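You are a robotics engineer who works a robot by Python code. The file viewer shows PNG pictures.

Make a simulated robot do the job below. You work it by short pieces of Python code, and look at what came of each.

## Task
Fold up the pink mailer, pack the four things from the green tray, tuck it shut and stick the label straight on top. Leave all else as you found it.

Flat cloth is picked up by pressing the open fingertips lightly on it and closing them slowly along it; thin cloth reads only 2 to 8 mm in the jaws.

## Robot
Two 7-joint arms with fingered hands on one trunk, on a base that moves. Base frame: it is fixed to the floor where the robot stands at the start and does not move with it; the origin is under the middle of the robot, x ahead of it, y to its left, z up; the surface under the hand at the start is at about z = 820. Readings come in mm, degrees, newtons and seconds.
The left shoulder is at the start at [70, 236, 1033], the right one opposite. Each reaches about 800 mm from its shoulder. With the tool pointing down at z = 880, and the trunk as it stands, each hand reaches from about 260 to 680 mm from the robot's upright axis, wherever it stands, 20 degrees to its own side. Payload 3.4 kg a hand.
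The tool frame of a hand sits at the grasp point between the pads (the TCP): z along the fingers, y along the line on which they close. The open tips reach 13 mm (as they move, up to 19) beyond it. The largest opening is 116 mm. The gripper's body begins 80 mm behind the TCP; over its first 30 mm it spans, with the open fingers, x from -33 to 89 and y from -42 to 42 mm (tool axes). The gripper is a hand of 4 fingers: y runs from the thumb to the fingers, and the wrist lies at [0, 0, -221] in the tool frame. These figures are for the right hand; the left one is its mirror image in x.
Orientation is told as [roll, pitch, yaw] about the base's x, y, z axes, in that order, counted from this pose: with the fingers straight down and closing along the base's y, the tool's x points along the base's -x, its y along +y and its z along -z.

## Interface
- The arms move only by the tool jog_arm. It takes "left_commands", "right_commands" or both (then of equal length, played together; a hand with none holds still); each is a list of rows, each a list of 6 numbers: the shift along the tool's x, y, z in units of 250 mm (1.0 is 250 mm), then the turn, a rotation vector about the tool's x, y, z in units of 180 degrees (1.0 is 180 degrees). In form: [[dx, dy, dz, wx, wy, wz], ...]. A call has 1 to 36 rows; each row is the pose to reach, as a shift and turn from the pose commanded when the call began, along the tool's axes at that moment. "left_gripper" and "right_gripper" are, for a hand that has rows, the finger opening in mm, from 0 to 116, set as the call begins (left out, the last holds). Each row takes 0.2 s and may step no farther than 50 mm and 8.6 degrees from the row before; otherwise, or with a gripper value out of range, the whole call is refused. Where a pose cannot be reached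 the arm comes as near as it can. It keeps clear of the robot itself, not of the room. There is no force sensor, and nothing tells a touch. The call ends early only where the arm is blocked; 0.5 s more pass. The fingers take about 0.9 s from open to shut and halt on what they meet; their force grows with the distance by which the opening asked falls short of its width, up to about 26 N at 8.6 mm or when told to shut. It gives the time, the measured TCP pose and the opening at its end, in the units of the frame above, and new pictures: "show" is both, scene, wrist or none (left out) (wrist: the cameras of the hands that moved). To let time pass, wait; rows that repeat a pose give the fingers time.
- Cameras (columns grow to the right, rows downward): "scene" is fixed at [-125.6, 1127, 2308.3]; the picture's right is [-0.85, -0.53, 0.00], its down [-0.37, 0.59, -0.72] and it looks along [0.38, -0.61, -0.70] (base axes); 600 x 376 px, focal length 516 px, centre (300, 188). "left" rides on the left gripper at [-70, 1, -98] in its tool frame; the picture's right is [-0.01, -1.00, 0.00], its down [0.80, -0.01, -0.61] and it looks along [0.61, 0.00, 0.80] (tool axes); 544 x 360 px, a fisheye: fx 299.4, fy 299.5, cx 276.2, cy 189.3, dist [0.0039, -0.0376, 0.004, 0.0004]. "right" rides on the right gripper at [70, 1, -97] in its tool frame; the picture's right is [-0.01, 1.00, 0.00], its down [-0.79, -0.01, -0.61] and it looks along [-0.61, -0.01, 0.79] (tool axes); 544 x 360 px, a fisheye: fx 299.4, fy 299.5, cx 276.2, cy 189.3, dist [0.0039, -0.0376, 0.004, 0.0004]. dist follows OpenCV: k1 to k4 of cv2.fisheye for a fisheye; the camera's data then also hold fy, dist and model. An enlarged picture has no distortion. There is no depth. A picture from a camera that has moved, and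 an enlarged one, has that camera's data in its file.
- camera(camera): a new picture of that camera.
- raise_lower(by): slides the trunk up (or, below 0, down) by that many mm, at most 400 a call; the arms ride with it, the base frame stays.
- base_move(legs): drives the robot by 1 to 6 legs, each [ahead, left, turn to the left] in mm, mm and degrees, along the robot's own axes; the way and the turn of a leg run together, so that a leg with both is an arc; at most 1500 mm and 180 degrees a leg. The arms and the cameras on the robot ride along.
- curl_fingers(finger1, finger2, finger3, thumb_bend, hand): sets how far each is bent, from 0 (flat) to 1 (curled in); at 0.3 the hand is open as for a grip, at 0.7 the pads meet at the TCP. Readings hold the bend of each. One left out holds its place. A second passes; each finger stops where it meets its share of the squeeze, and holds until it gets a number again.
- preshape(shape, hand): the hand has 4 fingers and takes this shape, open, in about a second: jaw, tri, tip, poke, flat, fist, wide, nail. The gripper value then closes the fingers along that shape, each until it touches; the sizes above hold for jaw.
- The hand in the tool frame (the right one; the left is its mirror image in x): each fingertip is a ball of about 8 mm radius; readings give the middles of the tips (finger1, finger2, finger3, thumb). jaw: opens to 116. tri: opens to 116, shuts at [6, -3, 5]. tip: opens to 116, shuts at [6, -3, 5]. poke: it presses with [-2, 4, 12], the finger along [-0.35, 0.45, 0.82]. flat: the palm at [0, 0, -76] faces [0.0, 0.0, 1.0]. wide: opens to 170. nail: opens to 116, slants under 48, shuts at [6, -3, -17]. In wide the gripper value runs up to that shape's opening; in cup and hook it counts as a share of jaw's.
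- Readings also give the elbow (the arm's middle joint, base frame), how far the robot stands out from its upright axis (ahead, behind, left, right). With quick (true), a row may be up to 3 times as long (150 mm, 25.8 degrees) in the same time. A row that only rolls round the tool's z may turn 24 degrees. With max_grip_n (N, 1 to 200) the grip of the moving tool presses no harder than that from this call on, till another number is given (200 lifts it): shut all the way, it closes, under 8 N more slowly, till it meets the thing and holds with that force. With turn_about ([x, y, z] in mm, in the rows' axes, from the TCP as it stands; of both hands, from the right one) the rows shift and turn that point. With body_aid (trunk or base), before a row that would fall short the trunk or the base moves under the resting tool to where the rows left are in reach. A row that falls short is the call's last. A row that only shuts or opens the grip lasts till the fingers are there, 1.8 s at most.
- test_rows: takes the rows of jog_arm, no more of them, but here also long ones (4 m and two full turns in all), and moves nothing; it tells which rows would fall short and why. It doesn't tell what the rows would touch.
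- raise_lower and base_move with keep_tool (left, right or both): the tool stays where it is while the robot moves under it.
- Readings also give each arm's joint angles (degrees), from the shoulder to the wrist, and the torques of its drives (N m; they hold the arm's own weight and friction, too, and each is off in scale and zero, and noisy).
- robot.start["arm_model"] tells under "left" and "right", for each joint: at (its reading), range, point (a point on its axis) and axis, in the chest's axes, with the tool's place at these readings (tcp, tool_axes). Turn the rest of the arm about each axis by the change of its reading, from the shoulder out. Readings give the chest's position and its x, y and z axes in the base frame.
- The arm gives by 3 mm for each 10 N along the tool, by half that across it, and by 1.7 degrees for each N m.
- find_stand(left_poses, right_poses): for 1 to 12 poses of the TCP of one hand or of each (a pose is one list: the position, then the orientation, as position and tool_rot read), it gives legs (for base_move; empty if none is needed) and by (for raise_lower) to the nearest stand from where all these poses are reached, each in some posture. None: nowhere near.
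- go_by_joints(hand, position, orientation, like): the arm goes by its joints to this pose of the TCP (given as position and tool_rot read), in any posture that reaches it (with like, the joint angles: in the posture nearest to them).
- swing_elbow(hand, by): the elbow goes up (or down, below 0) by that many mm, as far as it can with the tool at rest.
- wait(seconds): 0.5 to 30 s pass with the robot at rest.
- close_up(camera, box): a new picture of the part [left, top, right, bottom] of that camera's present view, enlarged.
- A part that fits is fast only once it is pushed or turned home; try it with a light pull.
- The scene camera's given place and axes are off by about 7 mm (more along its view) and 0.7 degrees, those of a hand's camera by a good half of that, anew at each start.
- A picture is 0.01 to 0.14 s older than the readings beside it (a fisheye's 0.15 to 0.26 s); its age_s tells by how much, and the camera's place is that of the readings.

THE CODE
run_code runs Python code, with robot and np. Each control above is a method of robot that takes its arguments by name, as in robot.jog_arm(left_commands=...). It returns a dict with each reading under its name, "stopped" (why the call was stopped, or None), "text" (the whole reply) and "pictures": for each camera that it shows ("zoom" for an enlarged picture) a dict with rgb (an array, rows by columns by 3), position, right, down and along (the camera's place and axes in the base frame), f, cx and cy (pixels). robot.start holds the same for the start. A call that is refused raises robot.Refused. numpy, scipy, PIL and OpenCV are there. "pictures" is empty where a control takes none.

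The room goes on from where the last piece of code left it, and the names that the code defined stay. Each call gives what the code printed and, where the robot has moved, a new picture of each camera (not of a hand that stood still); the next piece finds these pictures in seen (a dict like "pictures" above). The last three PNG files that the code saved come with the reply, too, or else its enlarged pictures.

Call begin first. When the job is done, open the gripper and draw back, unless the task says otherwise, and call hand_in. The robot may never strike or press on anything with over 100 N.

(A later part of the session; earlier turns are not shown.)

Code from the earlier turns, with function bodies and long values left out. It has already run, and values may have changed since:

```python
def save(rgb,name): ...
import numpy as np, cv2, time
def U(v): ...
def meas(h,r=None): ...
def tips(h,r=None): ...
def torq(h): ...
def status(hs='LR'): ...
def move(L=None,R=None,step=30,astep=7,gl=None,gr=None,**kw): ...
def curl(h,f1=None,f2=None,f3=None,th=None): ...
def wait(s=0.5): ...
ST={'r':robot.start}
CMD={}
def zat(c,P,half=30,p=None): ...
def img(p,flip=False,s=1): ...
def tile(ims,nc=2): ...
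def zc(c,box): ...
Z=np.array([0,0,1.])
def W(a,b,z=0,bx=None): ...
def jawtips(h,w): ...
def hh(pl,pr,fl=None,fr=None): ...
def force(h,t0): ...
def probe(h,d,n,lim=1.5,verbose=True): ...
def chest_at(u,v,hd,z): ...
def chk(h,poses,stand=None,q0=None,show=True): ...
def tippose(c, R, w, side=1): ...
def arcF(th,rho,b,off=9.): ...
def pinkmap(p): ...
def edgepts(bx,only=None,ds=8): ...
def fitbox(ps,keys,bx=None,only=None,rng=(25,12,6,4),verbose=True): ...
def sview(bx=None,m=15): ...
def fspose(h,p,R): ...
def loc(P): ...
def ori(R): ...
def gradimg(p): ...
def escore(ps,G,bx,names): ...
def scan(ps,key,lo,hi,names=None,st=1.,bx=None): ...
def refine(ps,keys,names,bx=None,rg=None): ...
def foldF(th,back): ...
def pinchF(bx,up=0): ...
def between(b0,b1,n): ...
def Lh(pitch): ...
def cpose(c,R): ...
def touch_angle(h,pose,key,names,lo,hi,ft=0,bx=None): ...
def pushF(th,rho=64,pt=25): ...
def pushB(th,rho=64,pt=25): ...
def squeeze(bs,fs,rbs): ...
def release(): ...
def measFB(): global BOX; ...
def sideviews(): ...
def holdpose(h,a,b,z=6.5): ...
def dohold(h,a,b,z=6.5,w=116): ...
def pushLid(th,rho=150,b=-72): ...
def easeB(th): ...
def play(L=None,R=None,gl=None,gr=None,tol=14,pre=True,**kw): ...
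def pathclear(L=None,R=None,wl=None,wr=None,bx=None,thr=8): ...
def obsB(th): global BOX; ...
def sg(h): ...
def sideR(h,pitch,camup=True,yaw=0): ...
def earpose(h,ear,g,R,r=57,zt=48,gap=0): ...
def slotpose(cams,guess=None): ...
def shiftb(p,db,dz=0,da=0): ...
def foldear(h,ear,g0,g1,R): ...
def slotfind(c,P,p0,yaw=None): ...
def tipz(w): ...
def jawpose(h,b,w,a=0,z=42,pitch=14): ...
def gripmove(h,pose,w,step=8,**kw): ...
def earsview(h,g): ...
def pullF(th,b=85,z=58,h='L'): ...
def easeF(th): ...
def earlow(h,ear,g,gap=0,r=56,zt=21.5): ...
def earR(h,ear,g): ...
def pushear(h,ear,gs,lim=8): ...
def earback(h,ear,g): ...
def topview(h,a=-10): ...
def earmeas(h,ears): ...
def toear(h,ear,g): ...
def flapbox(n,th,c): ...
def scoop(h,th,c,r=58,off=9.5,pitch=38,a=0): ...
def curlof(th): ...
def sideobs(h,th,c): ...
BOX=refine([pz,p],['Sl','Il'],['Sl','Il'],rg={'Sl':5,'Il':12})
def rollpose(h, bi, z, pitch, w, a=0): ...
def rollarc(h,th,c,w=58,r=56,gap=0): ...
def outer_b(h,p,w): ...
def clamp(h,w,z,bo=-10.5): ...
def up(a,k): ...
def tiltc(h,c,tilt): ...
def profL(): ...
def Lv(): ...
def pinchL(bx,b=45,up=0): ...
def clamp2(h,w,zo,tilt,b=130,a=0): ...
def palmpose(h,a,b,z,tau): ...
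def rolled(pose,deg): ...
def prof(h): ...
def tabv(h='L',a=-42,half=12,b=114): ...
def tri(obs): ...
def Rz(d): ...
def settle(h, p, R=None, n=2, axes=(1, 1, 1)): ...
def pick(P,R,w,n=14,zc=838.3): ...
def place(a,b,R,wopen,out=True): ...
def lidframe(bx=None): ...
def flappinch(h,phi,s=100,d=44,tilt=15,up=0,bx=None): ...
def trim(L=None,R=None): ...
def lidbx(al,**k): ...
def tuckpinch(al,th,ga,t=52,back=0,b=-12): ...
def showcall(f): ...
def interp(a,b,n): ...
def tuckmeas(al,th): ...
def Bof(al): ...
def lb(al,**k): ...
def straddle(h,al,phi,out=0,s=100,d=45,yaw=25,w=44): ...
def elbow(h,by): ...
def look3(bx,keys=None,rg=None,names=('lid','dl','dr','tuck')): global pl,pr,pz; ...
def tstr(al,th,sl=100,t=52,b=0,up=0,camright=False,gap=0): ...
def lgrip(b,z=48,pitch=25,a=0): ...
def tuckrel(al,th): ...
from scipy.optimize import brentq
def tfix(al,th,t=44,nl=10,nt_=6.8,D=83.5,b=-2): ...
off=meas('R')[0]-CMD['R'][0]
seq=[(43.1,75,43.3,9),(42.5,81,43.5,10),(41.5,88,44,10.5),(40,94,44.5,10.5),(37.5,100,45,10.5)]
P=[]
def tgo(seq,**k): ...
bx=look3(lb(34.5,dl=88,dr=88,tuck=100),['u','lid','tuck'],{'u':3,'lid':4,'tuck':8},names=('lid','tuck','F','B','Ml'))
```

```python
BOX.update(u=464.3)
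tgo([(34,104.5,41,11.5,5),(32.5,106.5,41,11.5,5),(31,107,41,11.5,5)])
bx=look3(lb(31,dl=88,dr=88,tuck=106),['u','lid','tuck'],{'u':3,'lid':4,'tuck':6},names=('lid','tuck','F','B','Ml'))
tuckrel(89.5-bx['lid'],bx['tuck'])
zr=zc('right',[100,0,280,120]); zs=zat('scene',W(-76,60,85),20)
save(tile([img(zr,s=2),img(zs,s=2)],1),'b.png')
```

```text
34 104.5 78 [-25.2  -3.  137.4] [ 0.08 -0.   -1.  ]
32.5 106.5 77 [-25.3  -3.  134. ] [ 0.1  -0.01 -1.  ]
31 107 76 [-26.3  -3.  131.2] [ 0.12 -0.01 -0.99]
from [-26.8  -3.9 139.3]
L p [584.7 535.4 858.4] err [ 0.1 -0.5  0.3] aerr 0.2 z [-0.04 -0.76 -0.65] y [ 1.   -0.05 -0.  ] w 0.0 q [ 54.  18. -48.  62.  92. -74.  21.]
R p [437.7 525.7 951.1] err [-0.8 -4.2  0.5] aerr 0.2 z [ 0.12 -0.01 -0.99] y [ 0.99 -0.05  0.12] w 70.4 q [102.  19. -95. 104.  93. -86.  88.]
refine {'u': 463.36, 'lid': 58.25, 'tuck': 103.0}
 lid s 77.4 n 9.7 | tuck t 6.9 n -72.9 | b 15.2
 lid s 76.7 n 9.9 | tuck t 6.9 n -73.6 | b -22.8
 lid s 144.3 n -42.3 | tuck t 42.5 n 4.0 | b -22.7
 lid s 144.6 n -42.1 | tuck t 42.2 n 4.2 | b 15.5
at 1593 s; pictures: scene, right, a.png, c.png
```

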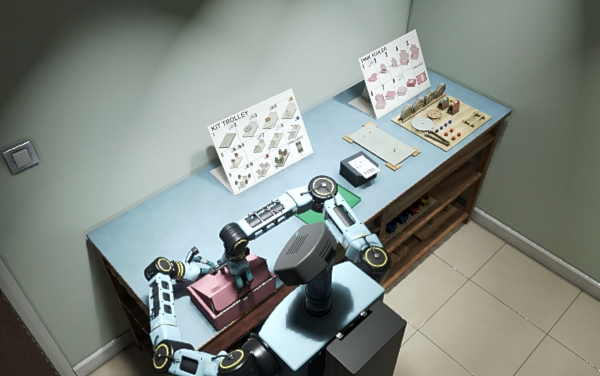

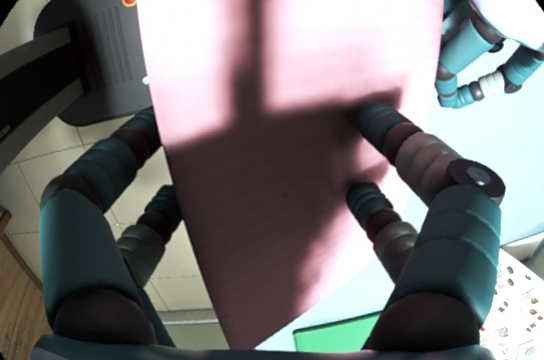

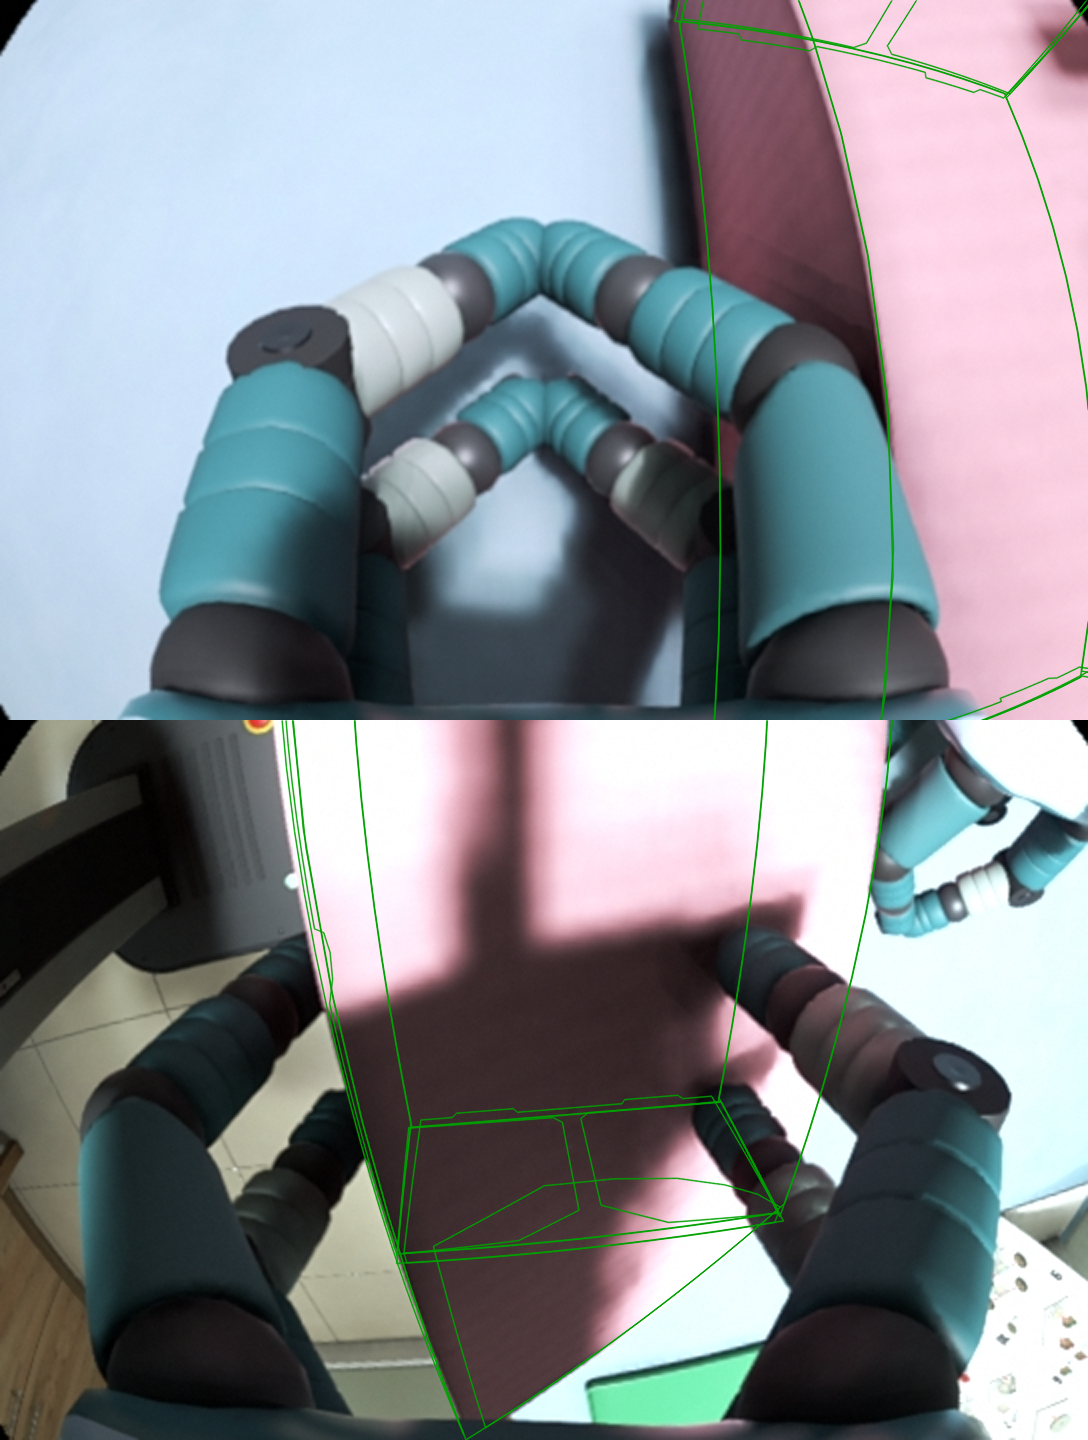

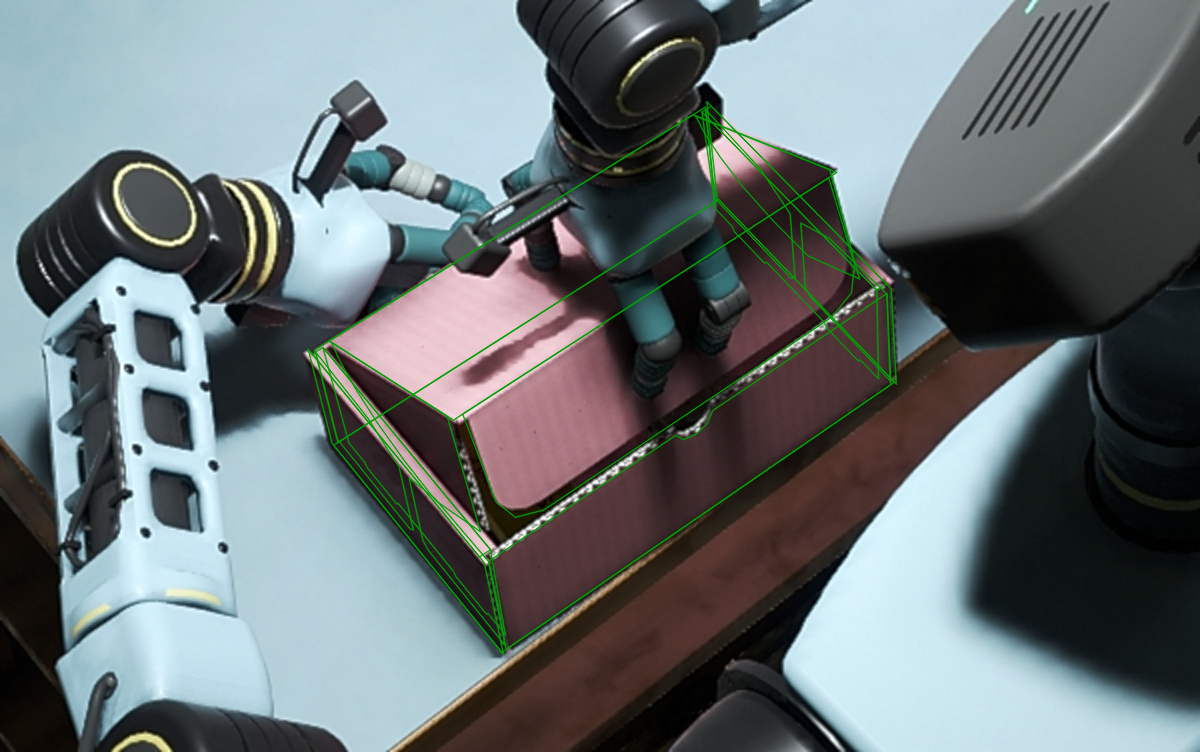

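```python
t0=torq('R')
tgo([(29,107,41.5,11,5),(27,107,41.5,11,5),(25,106,41.5,11,5),(23,105,41.5,11,5)])
print(force('R',t0))
bx=look3(lb(23,dl=88,dr=88,tuck=104))
zs=zat('scene',W(-76,0,85),36); save(img(zs,s=2),'b.png')
```

```text
29 107 76 [-28.   -3.  127.1] [ 0.16 -0.01 -0.99]
27 107 76 [-29.5  -3.  123.4] [ 0.19 -0.01 -0.98]
25 106 77 [-31.6  -3.  120. ] [ 0.23 -0.01 -0.97]
23 105 78 [-33.6  -3.  116.5] [ 0.26 -0.01 -0.96]
from [-26.5  -3.5 131.1]
L p [584.7 535.4 858.3] err [ 0.1 -0.5  0.2] aerr 0.3 z [-0.04 -0.76 -0.65] y [ 1.   -0.05 -0.  ] w 0.0 q [ 54.  19. -48.  63.  92. -74.  21.]
R p [432.1 526.6 935.9] err [ 0.7 -4.2 -0. ] aerr 0.2 z [ 0.26 -0.01 -0.97] y [ 0.96 -0.05  0.26] w 69.9 q [103.  19. -99. 112.  85. -83.  96.]
[-1.32830126 -1.48268721 -0.51438834]
at 1596 s; pictures: scene, right, a.png, c.png, b.png
```

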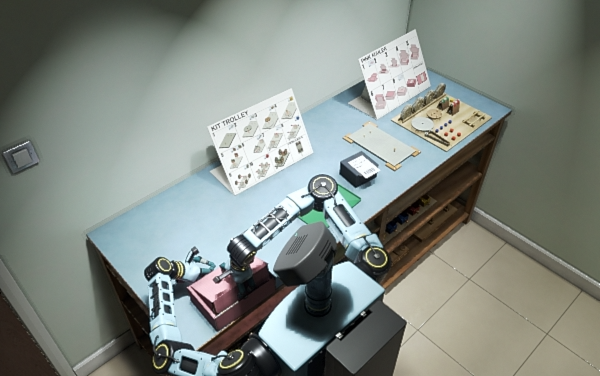

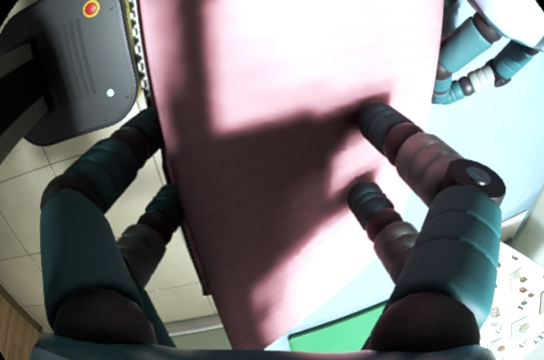

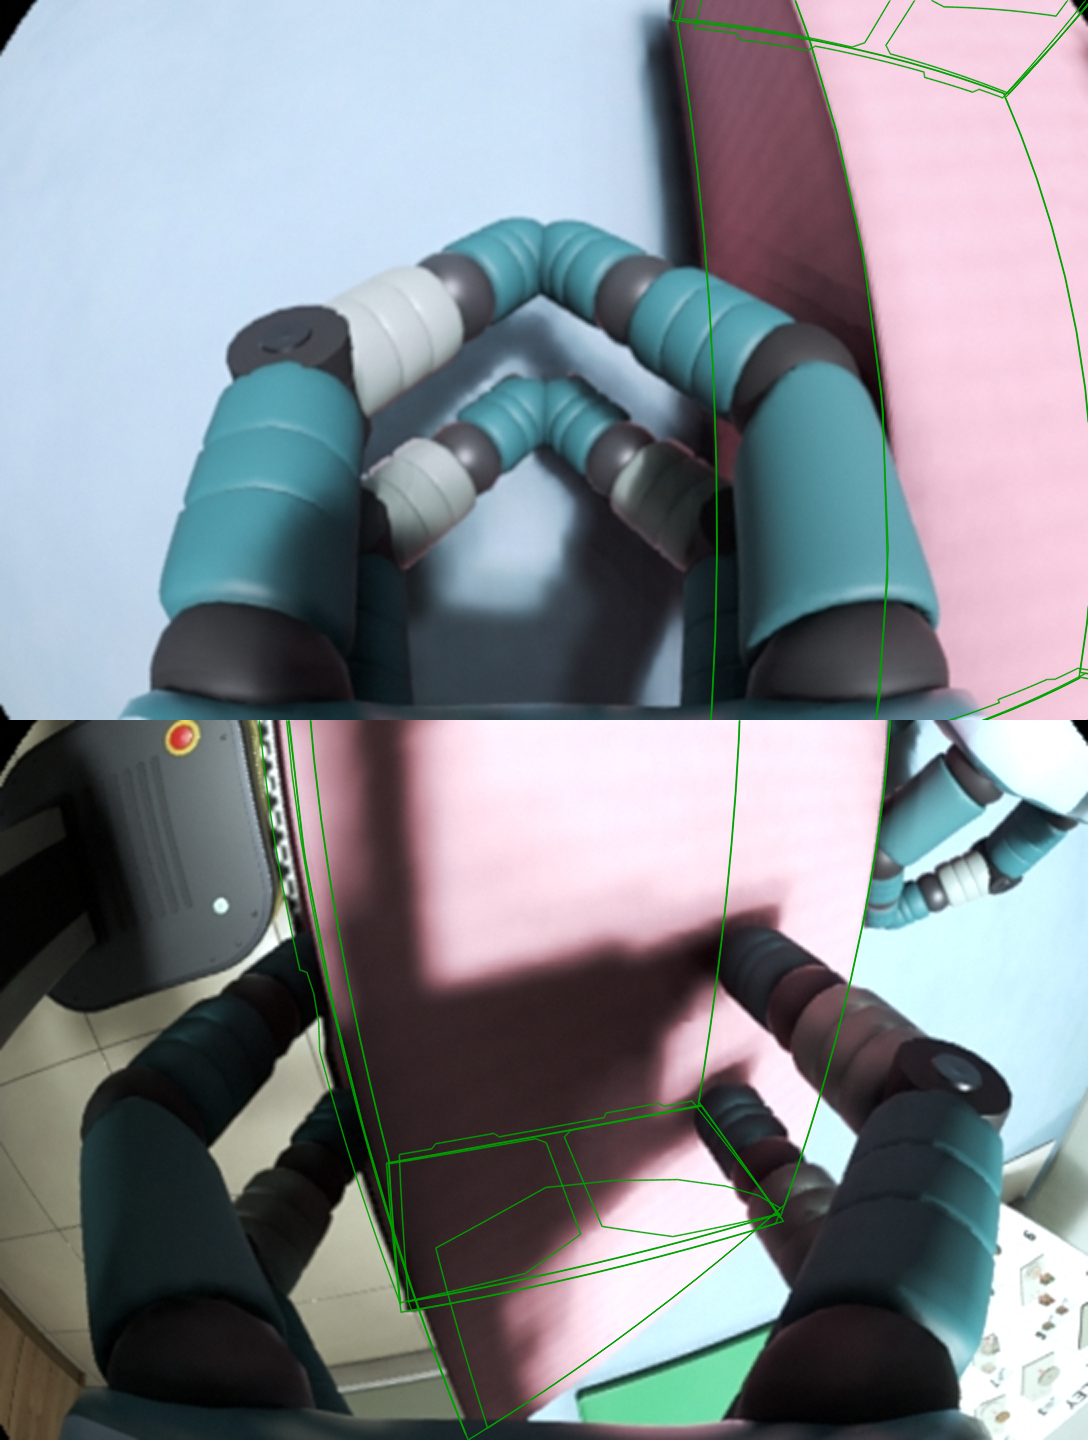

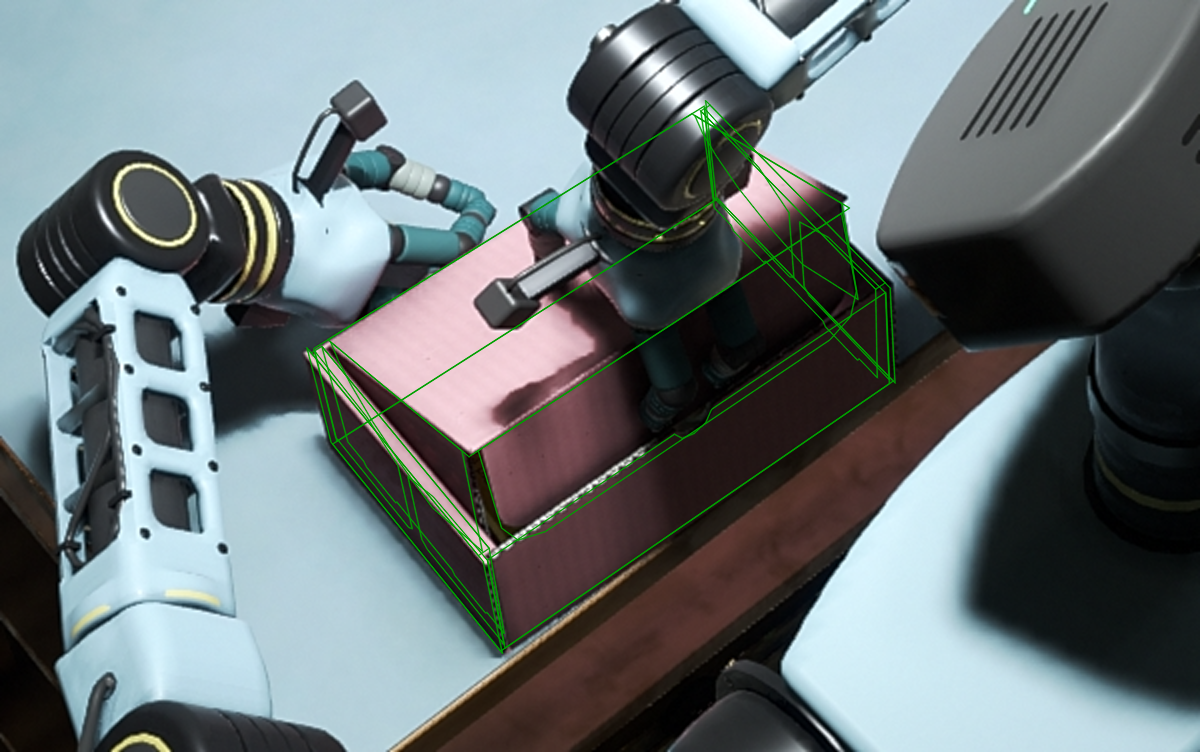

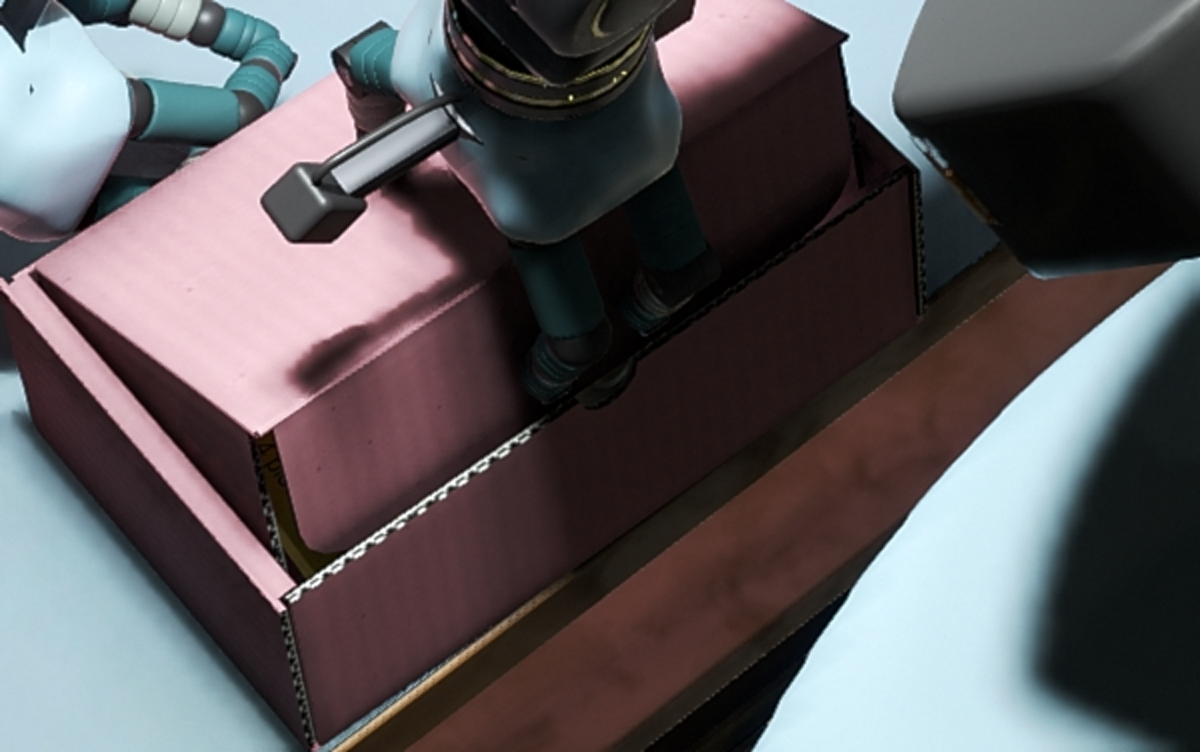

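```python
print(ST['r']['right_bend'])
curl('R',f3=0.28,th=0.28)
print(ST['r']['right_fingertips'],ST['r']['right_bend'])
tuckrel(23.5,103)
def lidpress(al,s,n,tilt,b=-3):
    o,es,eb,en=lidframe(lb(al)); c=o+es*s-en*n+eb*b
    ea=np.cross(eb,Z); tl=np.radians(tilt); z=ea*np.sin(tl)-Z*np.cos(tl); x=eb; Rm=np.stack([x,np.cross(z,x),z],1)
    ft=np.array(ST['r']['right_fingertips'])[:2].mean(0)
    return c-Rm@ft,Rm
off=meas('R')[0]-CMD['R'][0]
P=[lidpress(al,78,9,tl) for al,tl in [(21,13),(18,10),(14,6),(10,2)]]
print([loc(p).round(1) for p,_ in P],loc(meas('R')[0]).round(1))
t0=torq('R')
move(R=[(p-off,Rm) for p,Rm in P],step=2.5,astep=2); wait(0.5); status()
print(force('R',t0),ST['r']['right_fingertips'])
bx=look3(lb(11,dl=88,dr=88,tuck=96))
```

```text
[0.47, 0.47, 0.45, 0.45]
[[18.6, 40.8, 5.3], [-19.4, 41.4, 5.6], [-19.6, -59.1, 5.7], [19.9, -68.2, 3.6]] [0.47, 0.47, 0.35, 0.28]
 lid s 76.6 n 10.8 | tuck t 6.0 n -73.9 | b 16.1
 lid s 76.0 n 11.0 | tuck t 6.0 n -74.6 | b -21.9
 lid s 154.3 n -51.9 | tuck t 49.6 n 15.9 | b -22.1
 lid s 162.7 n -56.0 | tuck t 51.7 n 25.0 | b 17.4
[array([-35.1,  -2.6, 114.7]), array([-37. ,  -2.6, 113.2]), array([-39.2,  -2.6, 111. ]), array([-40.7,  -2.6, 108.7])] [-30.9  -2.5 117.2]
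L p [582.8 534.4 856.1] err [-1.8 -1.5 -2. ] aerr 0.4 z [-0.04 -0.76 -0.65] y [ 1.   -0.05 -0.  ] w 0.0 q [ 54.  19. -48.  63.  92. -74.  22.]
R p [425.1 526.6 928.7] err [ 3.5 -4.7  1.2] aerr 0.4 z [ 0.04 -0.   -1.  ] y [ 1.   -0.06  0.04] w 96.1 q [ 99.  19. -96. 104.  95. -85.  88.]
[-1.82941922  1.16072234 -2.27075851] [[18.8, 42.3, 3.8], [-19.1, 43.2, 3.7], [-19.0, -67.9, 3.6], [19.9, -68.2, 3.6]]
at 1600 s; pictures: scene, right, a.png, c.png
```

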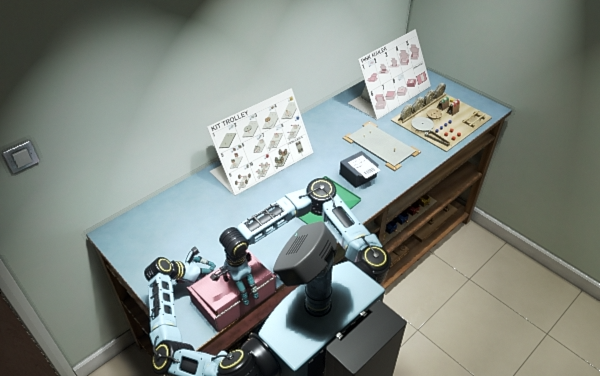

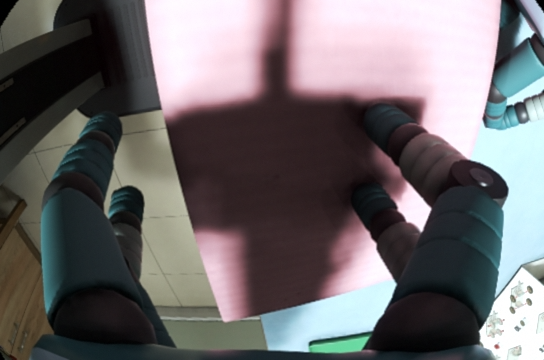

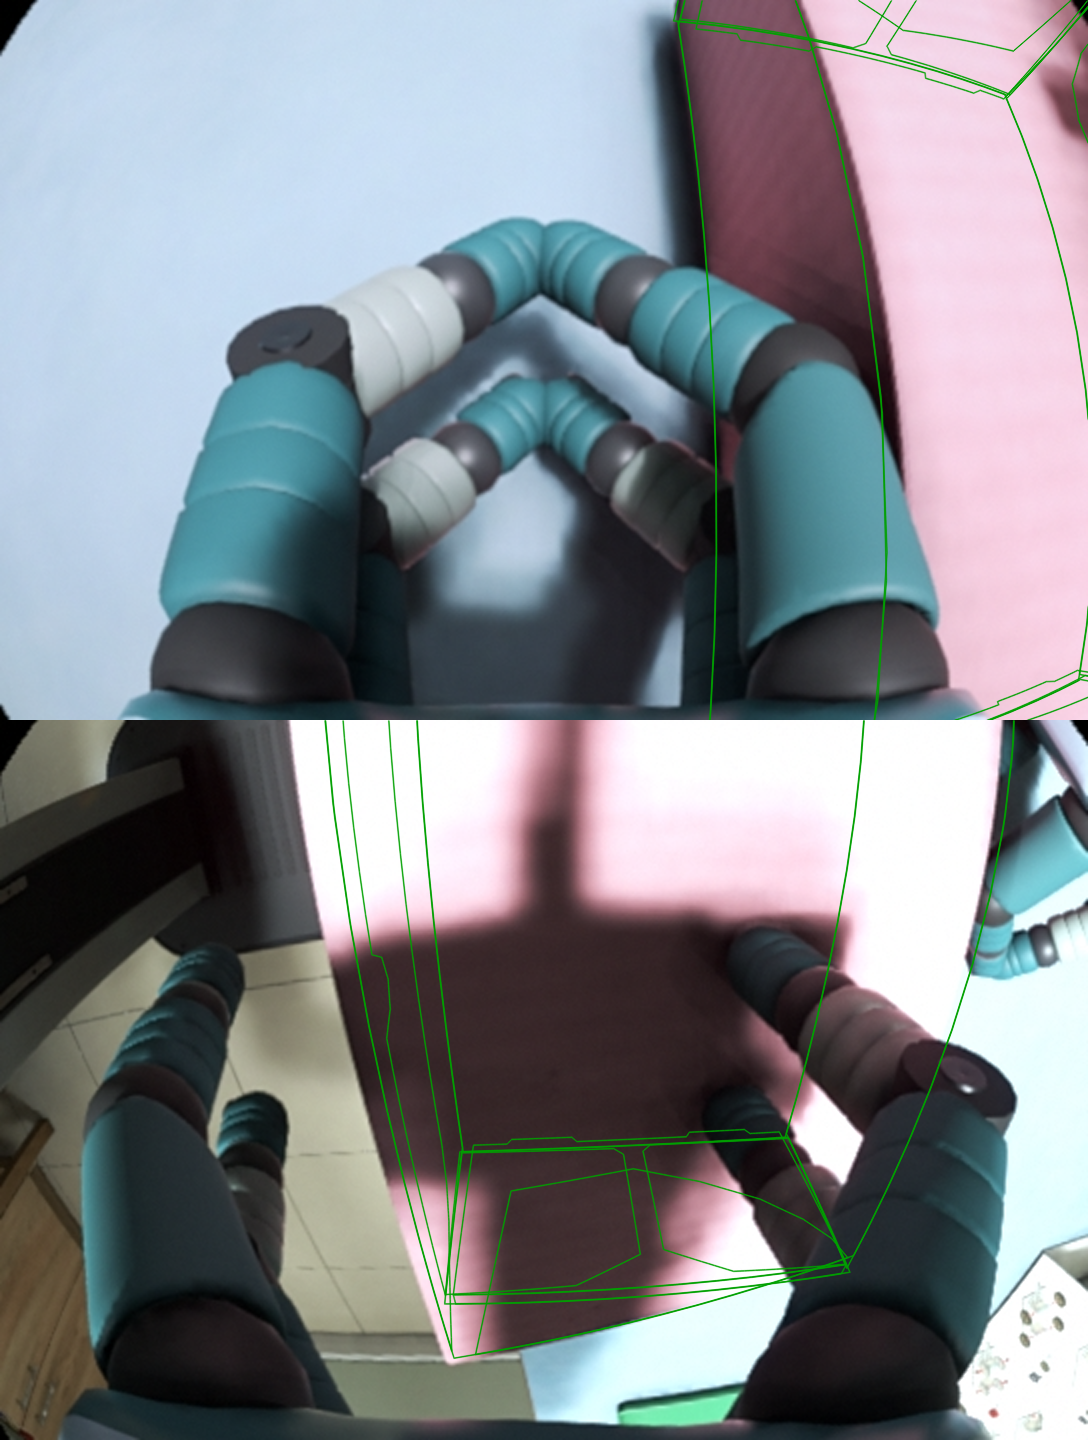

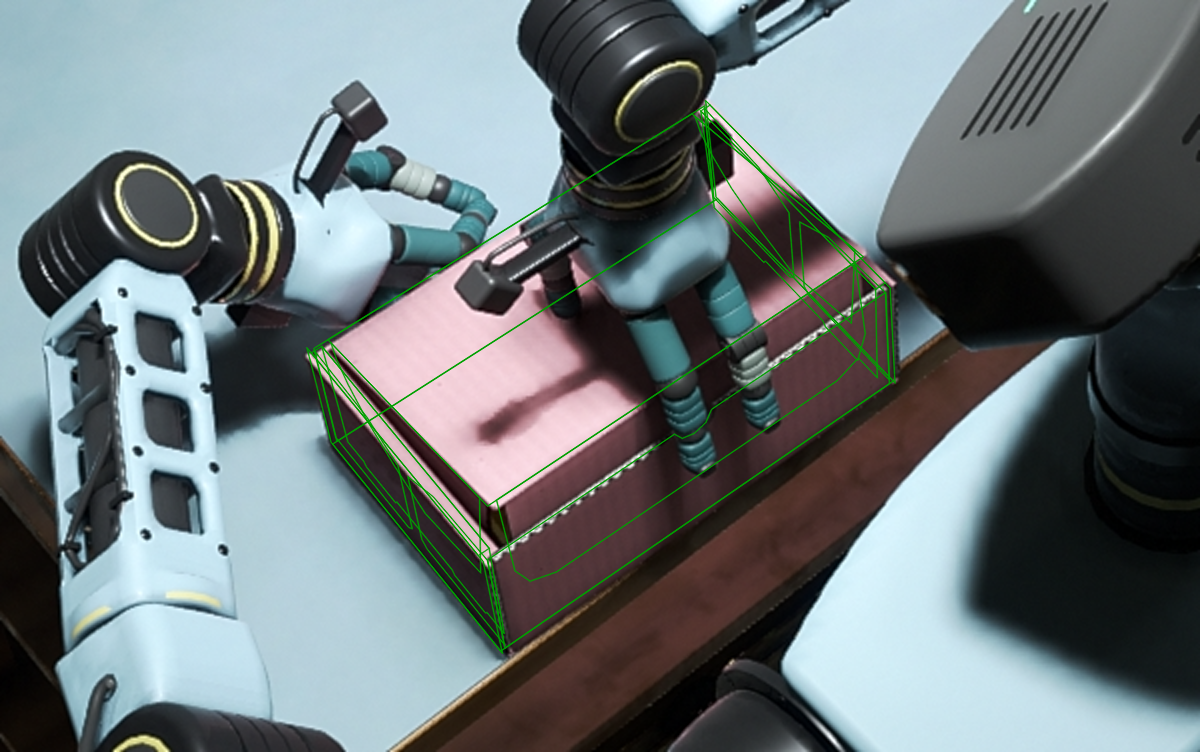

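```python
off=meas('R')[0]-CMD['R'][0]
t0=torq('R')
for al,tl in [(7,1),(4,0),(2,0),(0,0)]:
    p,Rm=lidpress(al,80,9,tl); move(R=(p-off,Rm),step=2,astep=2); wait(0.5)
    print(al,loc(meas('R')[0]).round(1),force('R',t0).round(1),ST['r']['right_fingertips'][:2])
bx=look3(lb(1,dl=88,dr=88,tuck=90))
save(img(zat('scene',W(-40,0,85),40),s=2),'b.png')
```

```text
7 [-46.1  -2.4 103.9] [-1.3 -0.9 -1.3] [[20.0, 43.9, 3.5], [-18.6, 43.0, 3.9]]
4 [-48.7  -3.6 100.5] [-0.7 -1.1 -1.7] [[18.5, 42.8, 4.1], [-19.0, 43.4, 4.4]]
2 [-47.9  -2.4  99.9] [-0.2 -0.2 -1.1] [[18.5, 42.8, 4.1], [-19.0, 43.4, 4.4]]
0 [-49.6  -3.2  94.7] [-0.3 -0.9 -0.3] [[18.5, 42.8, 4.1], [-19.0, 43.4, 4.4]]
at 1605 s; pictures: scene, right, a.png, c.png, b.png
```

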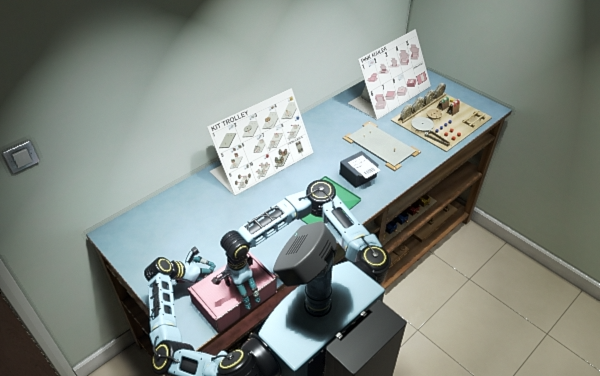

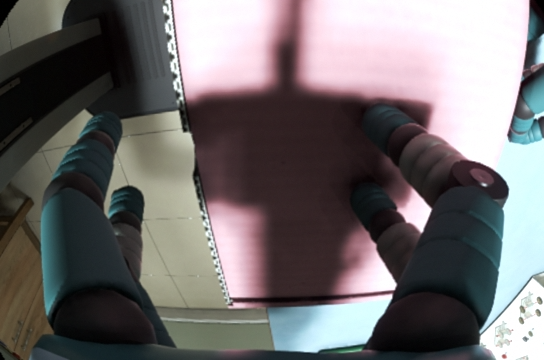

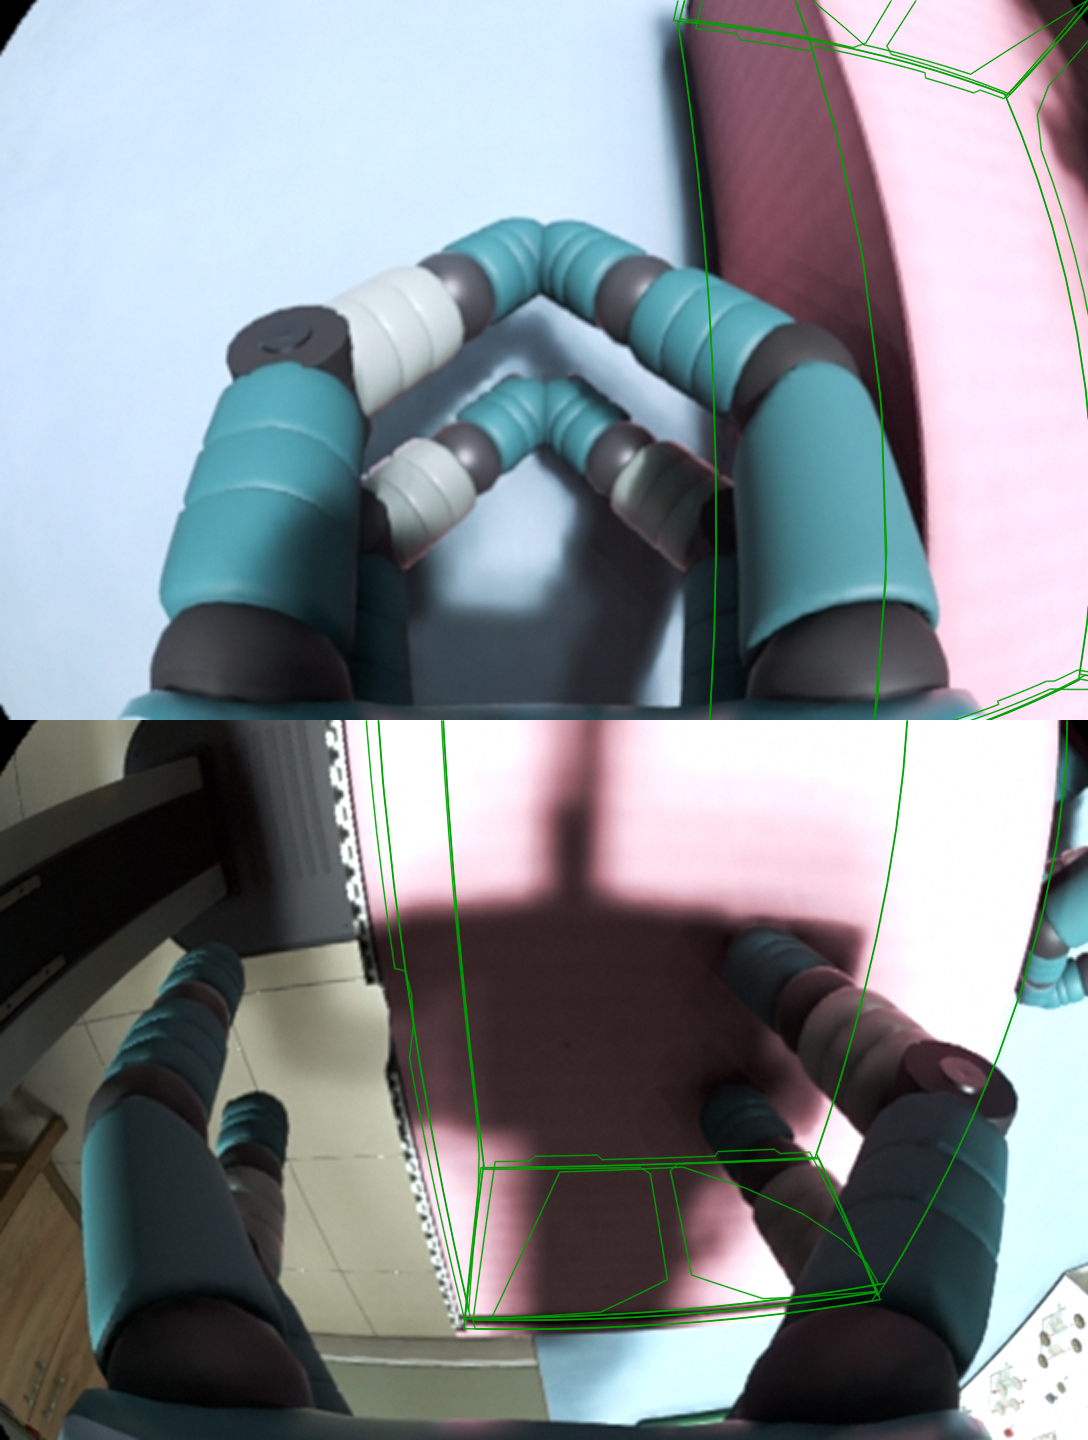

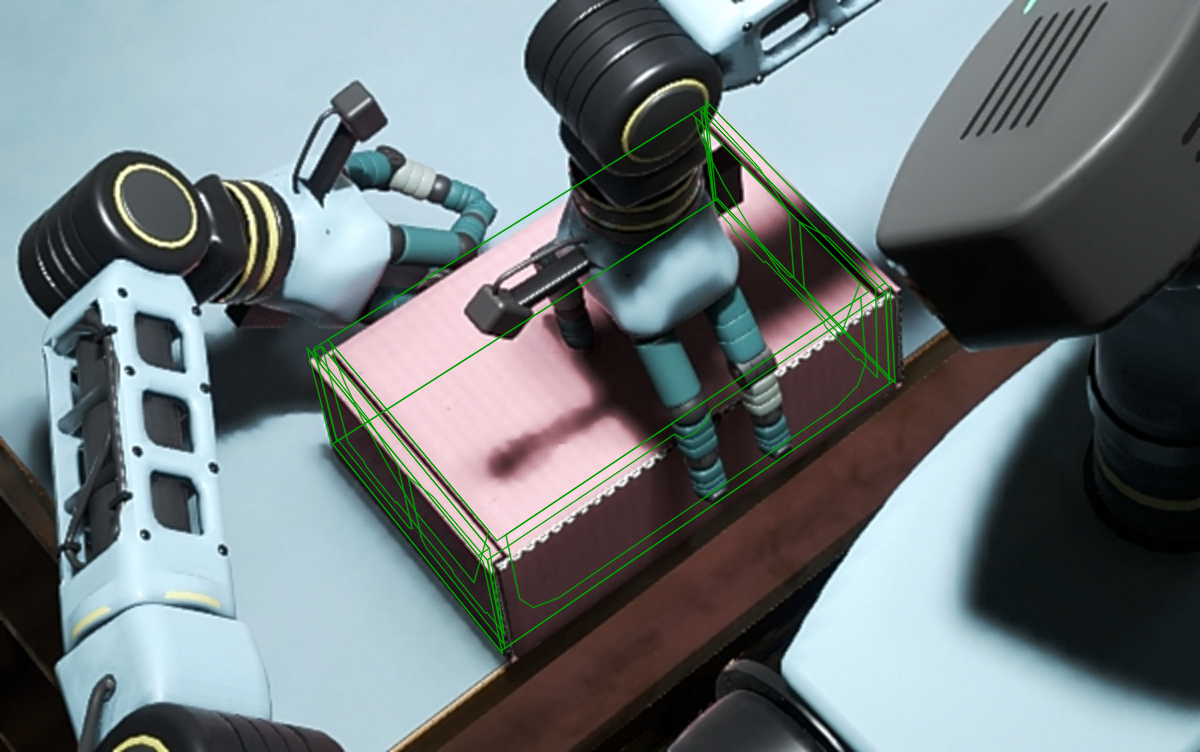

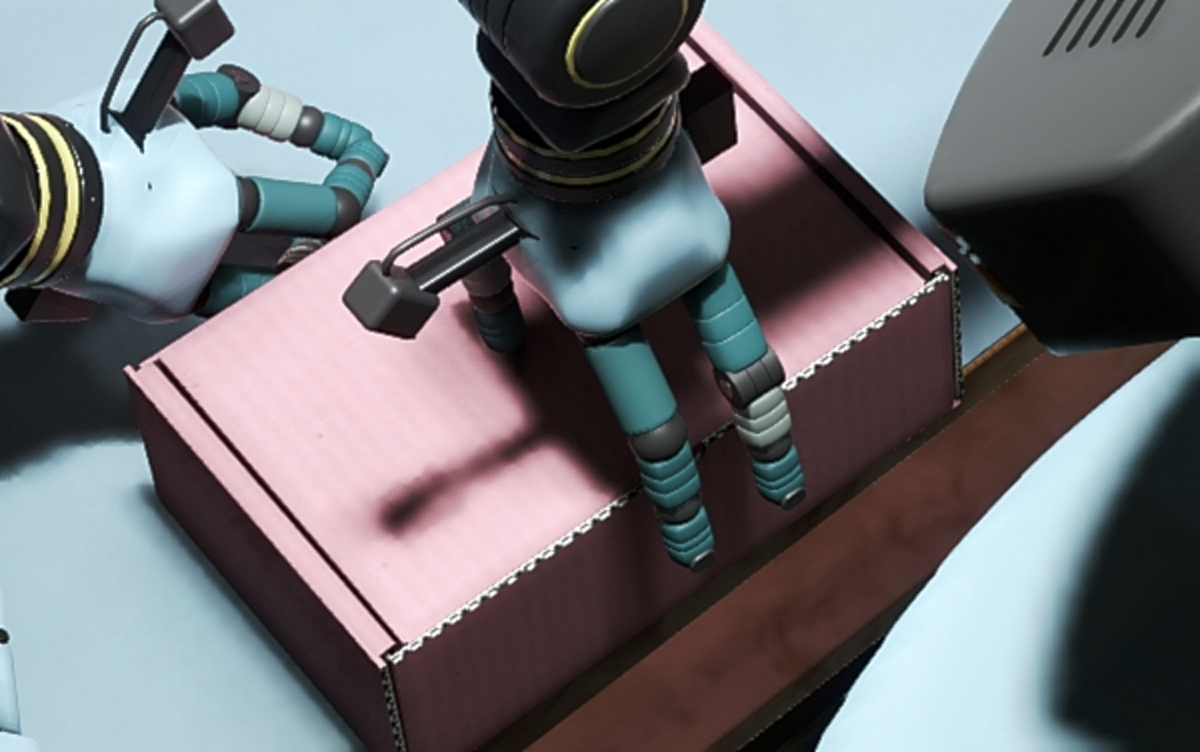

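```python
pR,RR=CMD['R']
move(R=(pR+Z*15,RR),step=3)
move(R=(pR+Z*90,RR),L=[lgrip(30,45,40,142),lgrip(160,90,40,145)],step=15)
move(L=[lgrip(220,110,25,60),lgrip(215,70,10,0)],gr=100)
wait(3); status()
BOX.update(u=458.5,lid=89.5,tuck=90,dl=88,dr=88)
bx=look3(dict(BOX),['u','v','yaw'],{'u':4,'v':4,'yaw':2},names=('F','Ml','Mr','Sl'))
bx=look3(bx,['lid'],{'lid':4},names=('lid',))
save(img(zat('scene',W(-40,0,85),40),s=2),'b.png')
```

```text
L p [477.  745.  888.7] err [ 1.   2.5 -1.3] aerr 0.4 z [-0.05 -0.98 -0.18] y [ 1.   -0.05 -0.  ] w 0.0 q [ 22.  48. -22.  76. 130. -88.  -3.]
R p [ 415.9  530.4 1004. ] err [ 2.5 -1.9 -0.3] aerr 0.3 z [ 0.  0. -1.] y [ 1.   -0.06  0.  ] w 94.2 q [105.  19. -89. 101. 104. -93.  86.]
refine {'u': 457.75, 'v': 531.8, 'yaw': -2.98}
refine {'lid': 91.0}
at 1615 s; pictures: scene, right, left, a.png, c.png, b.png
```

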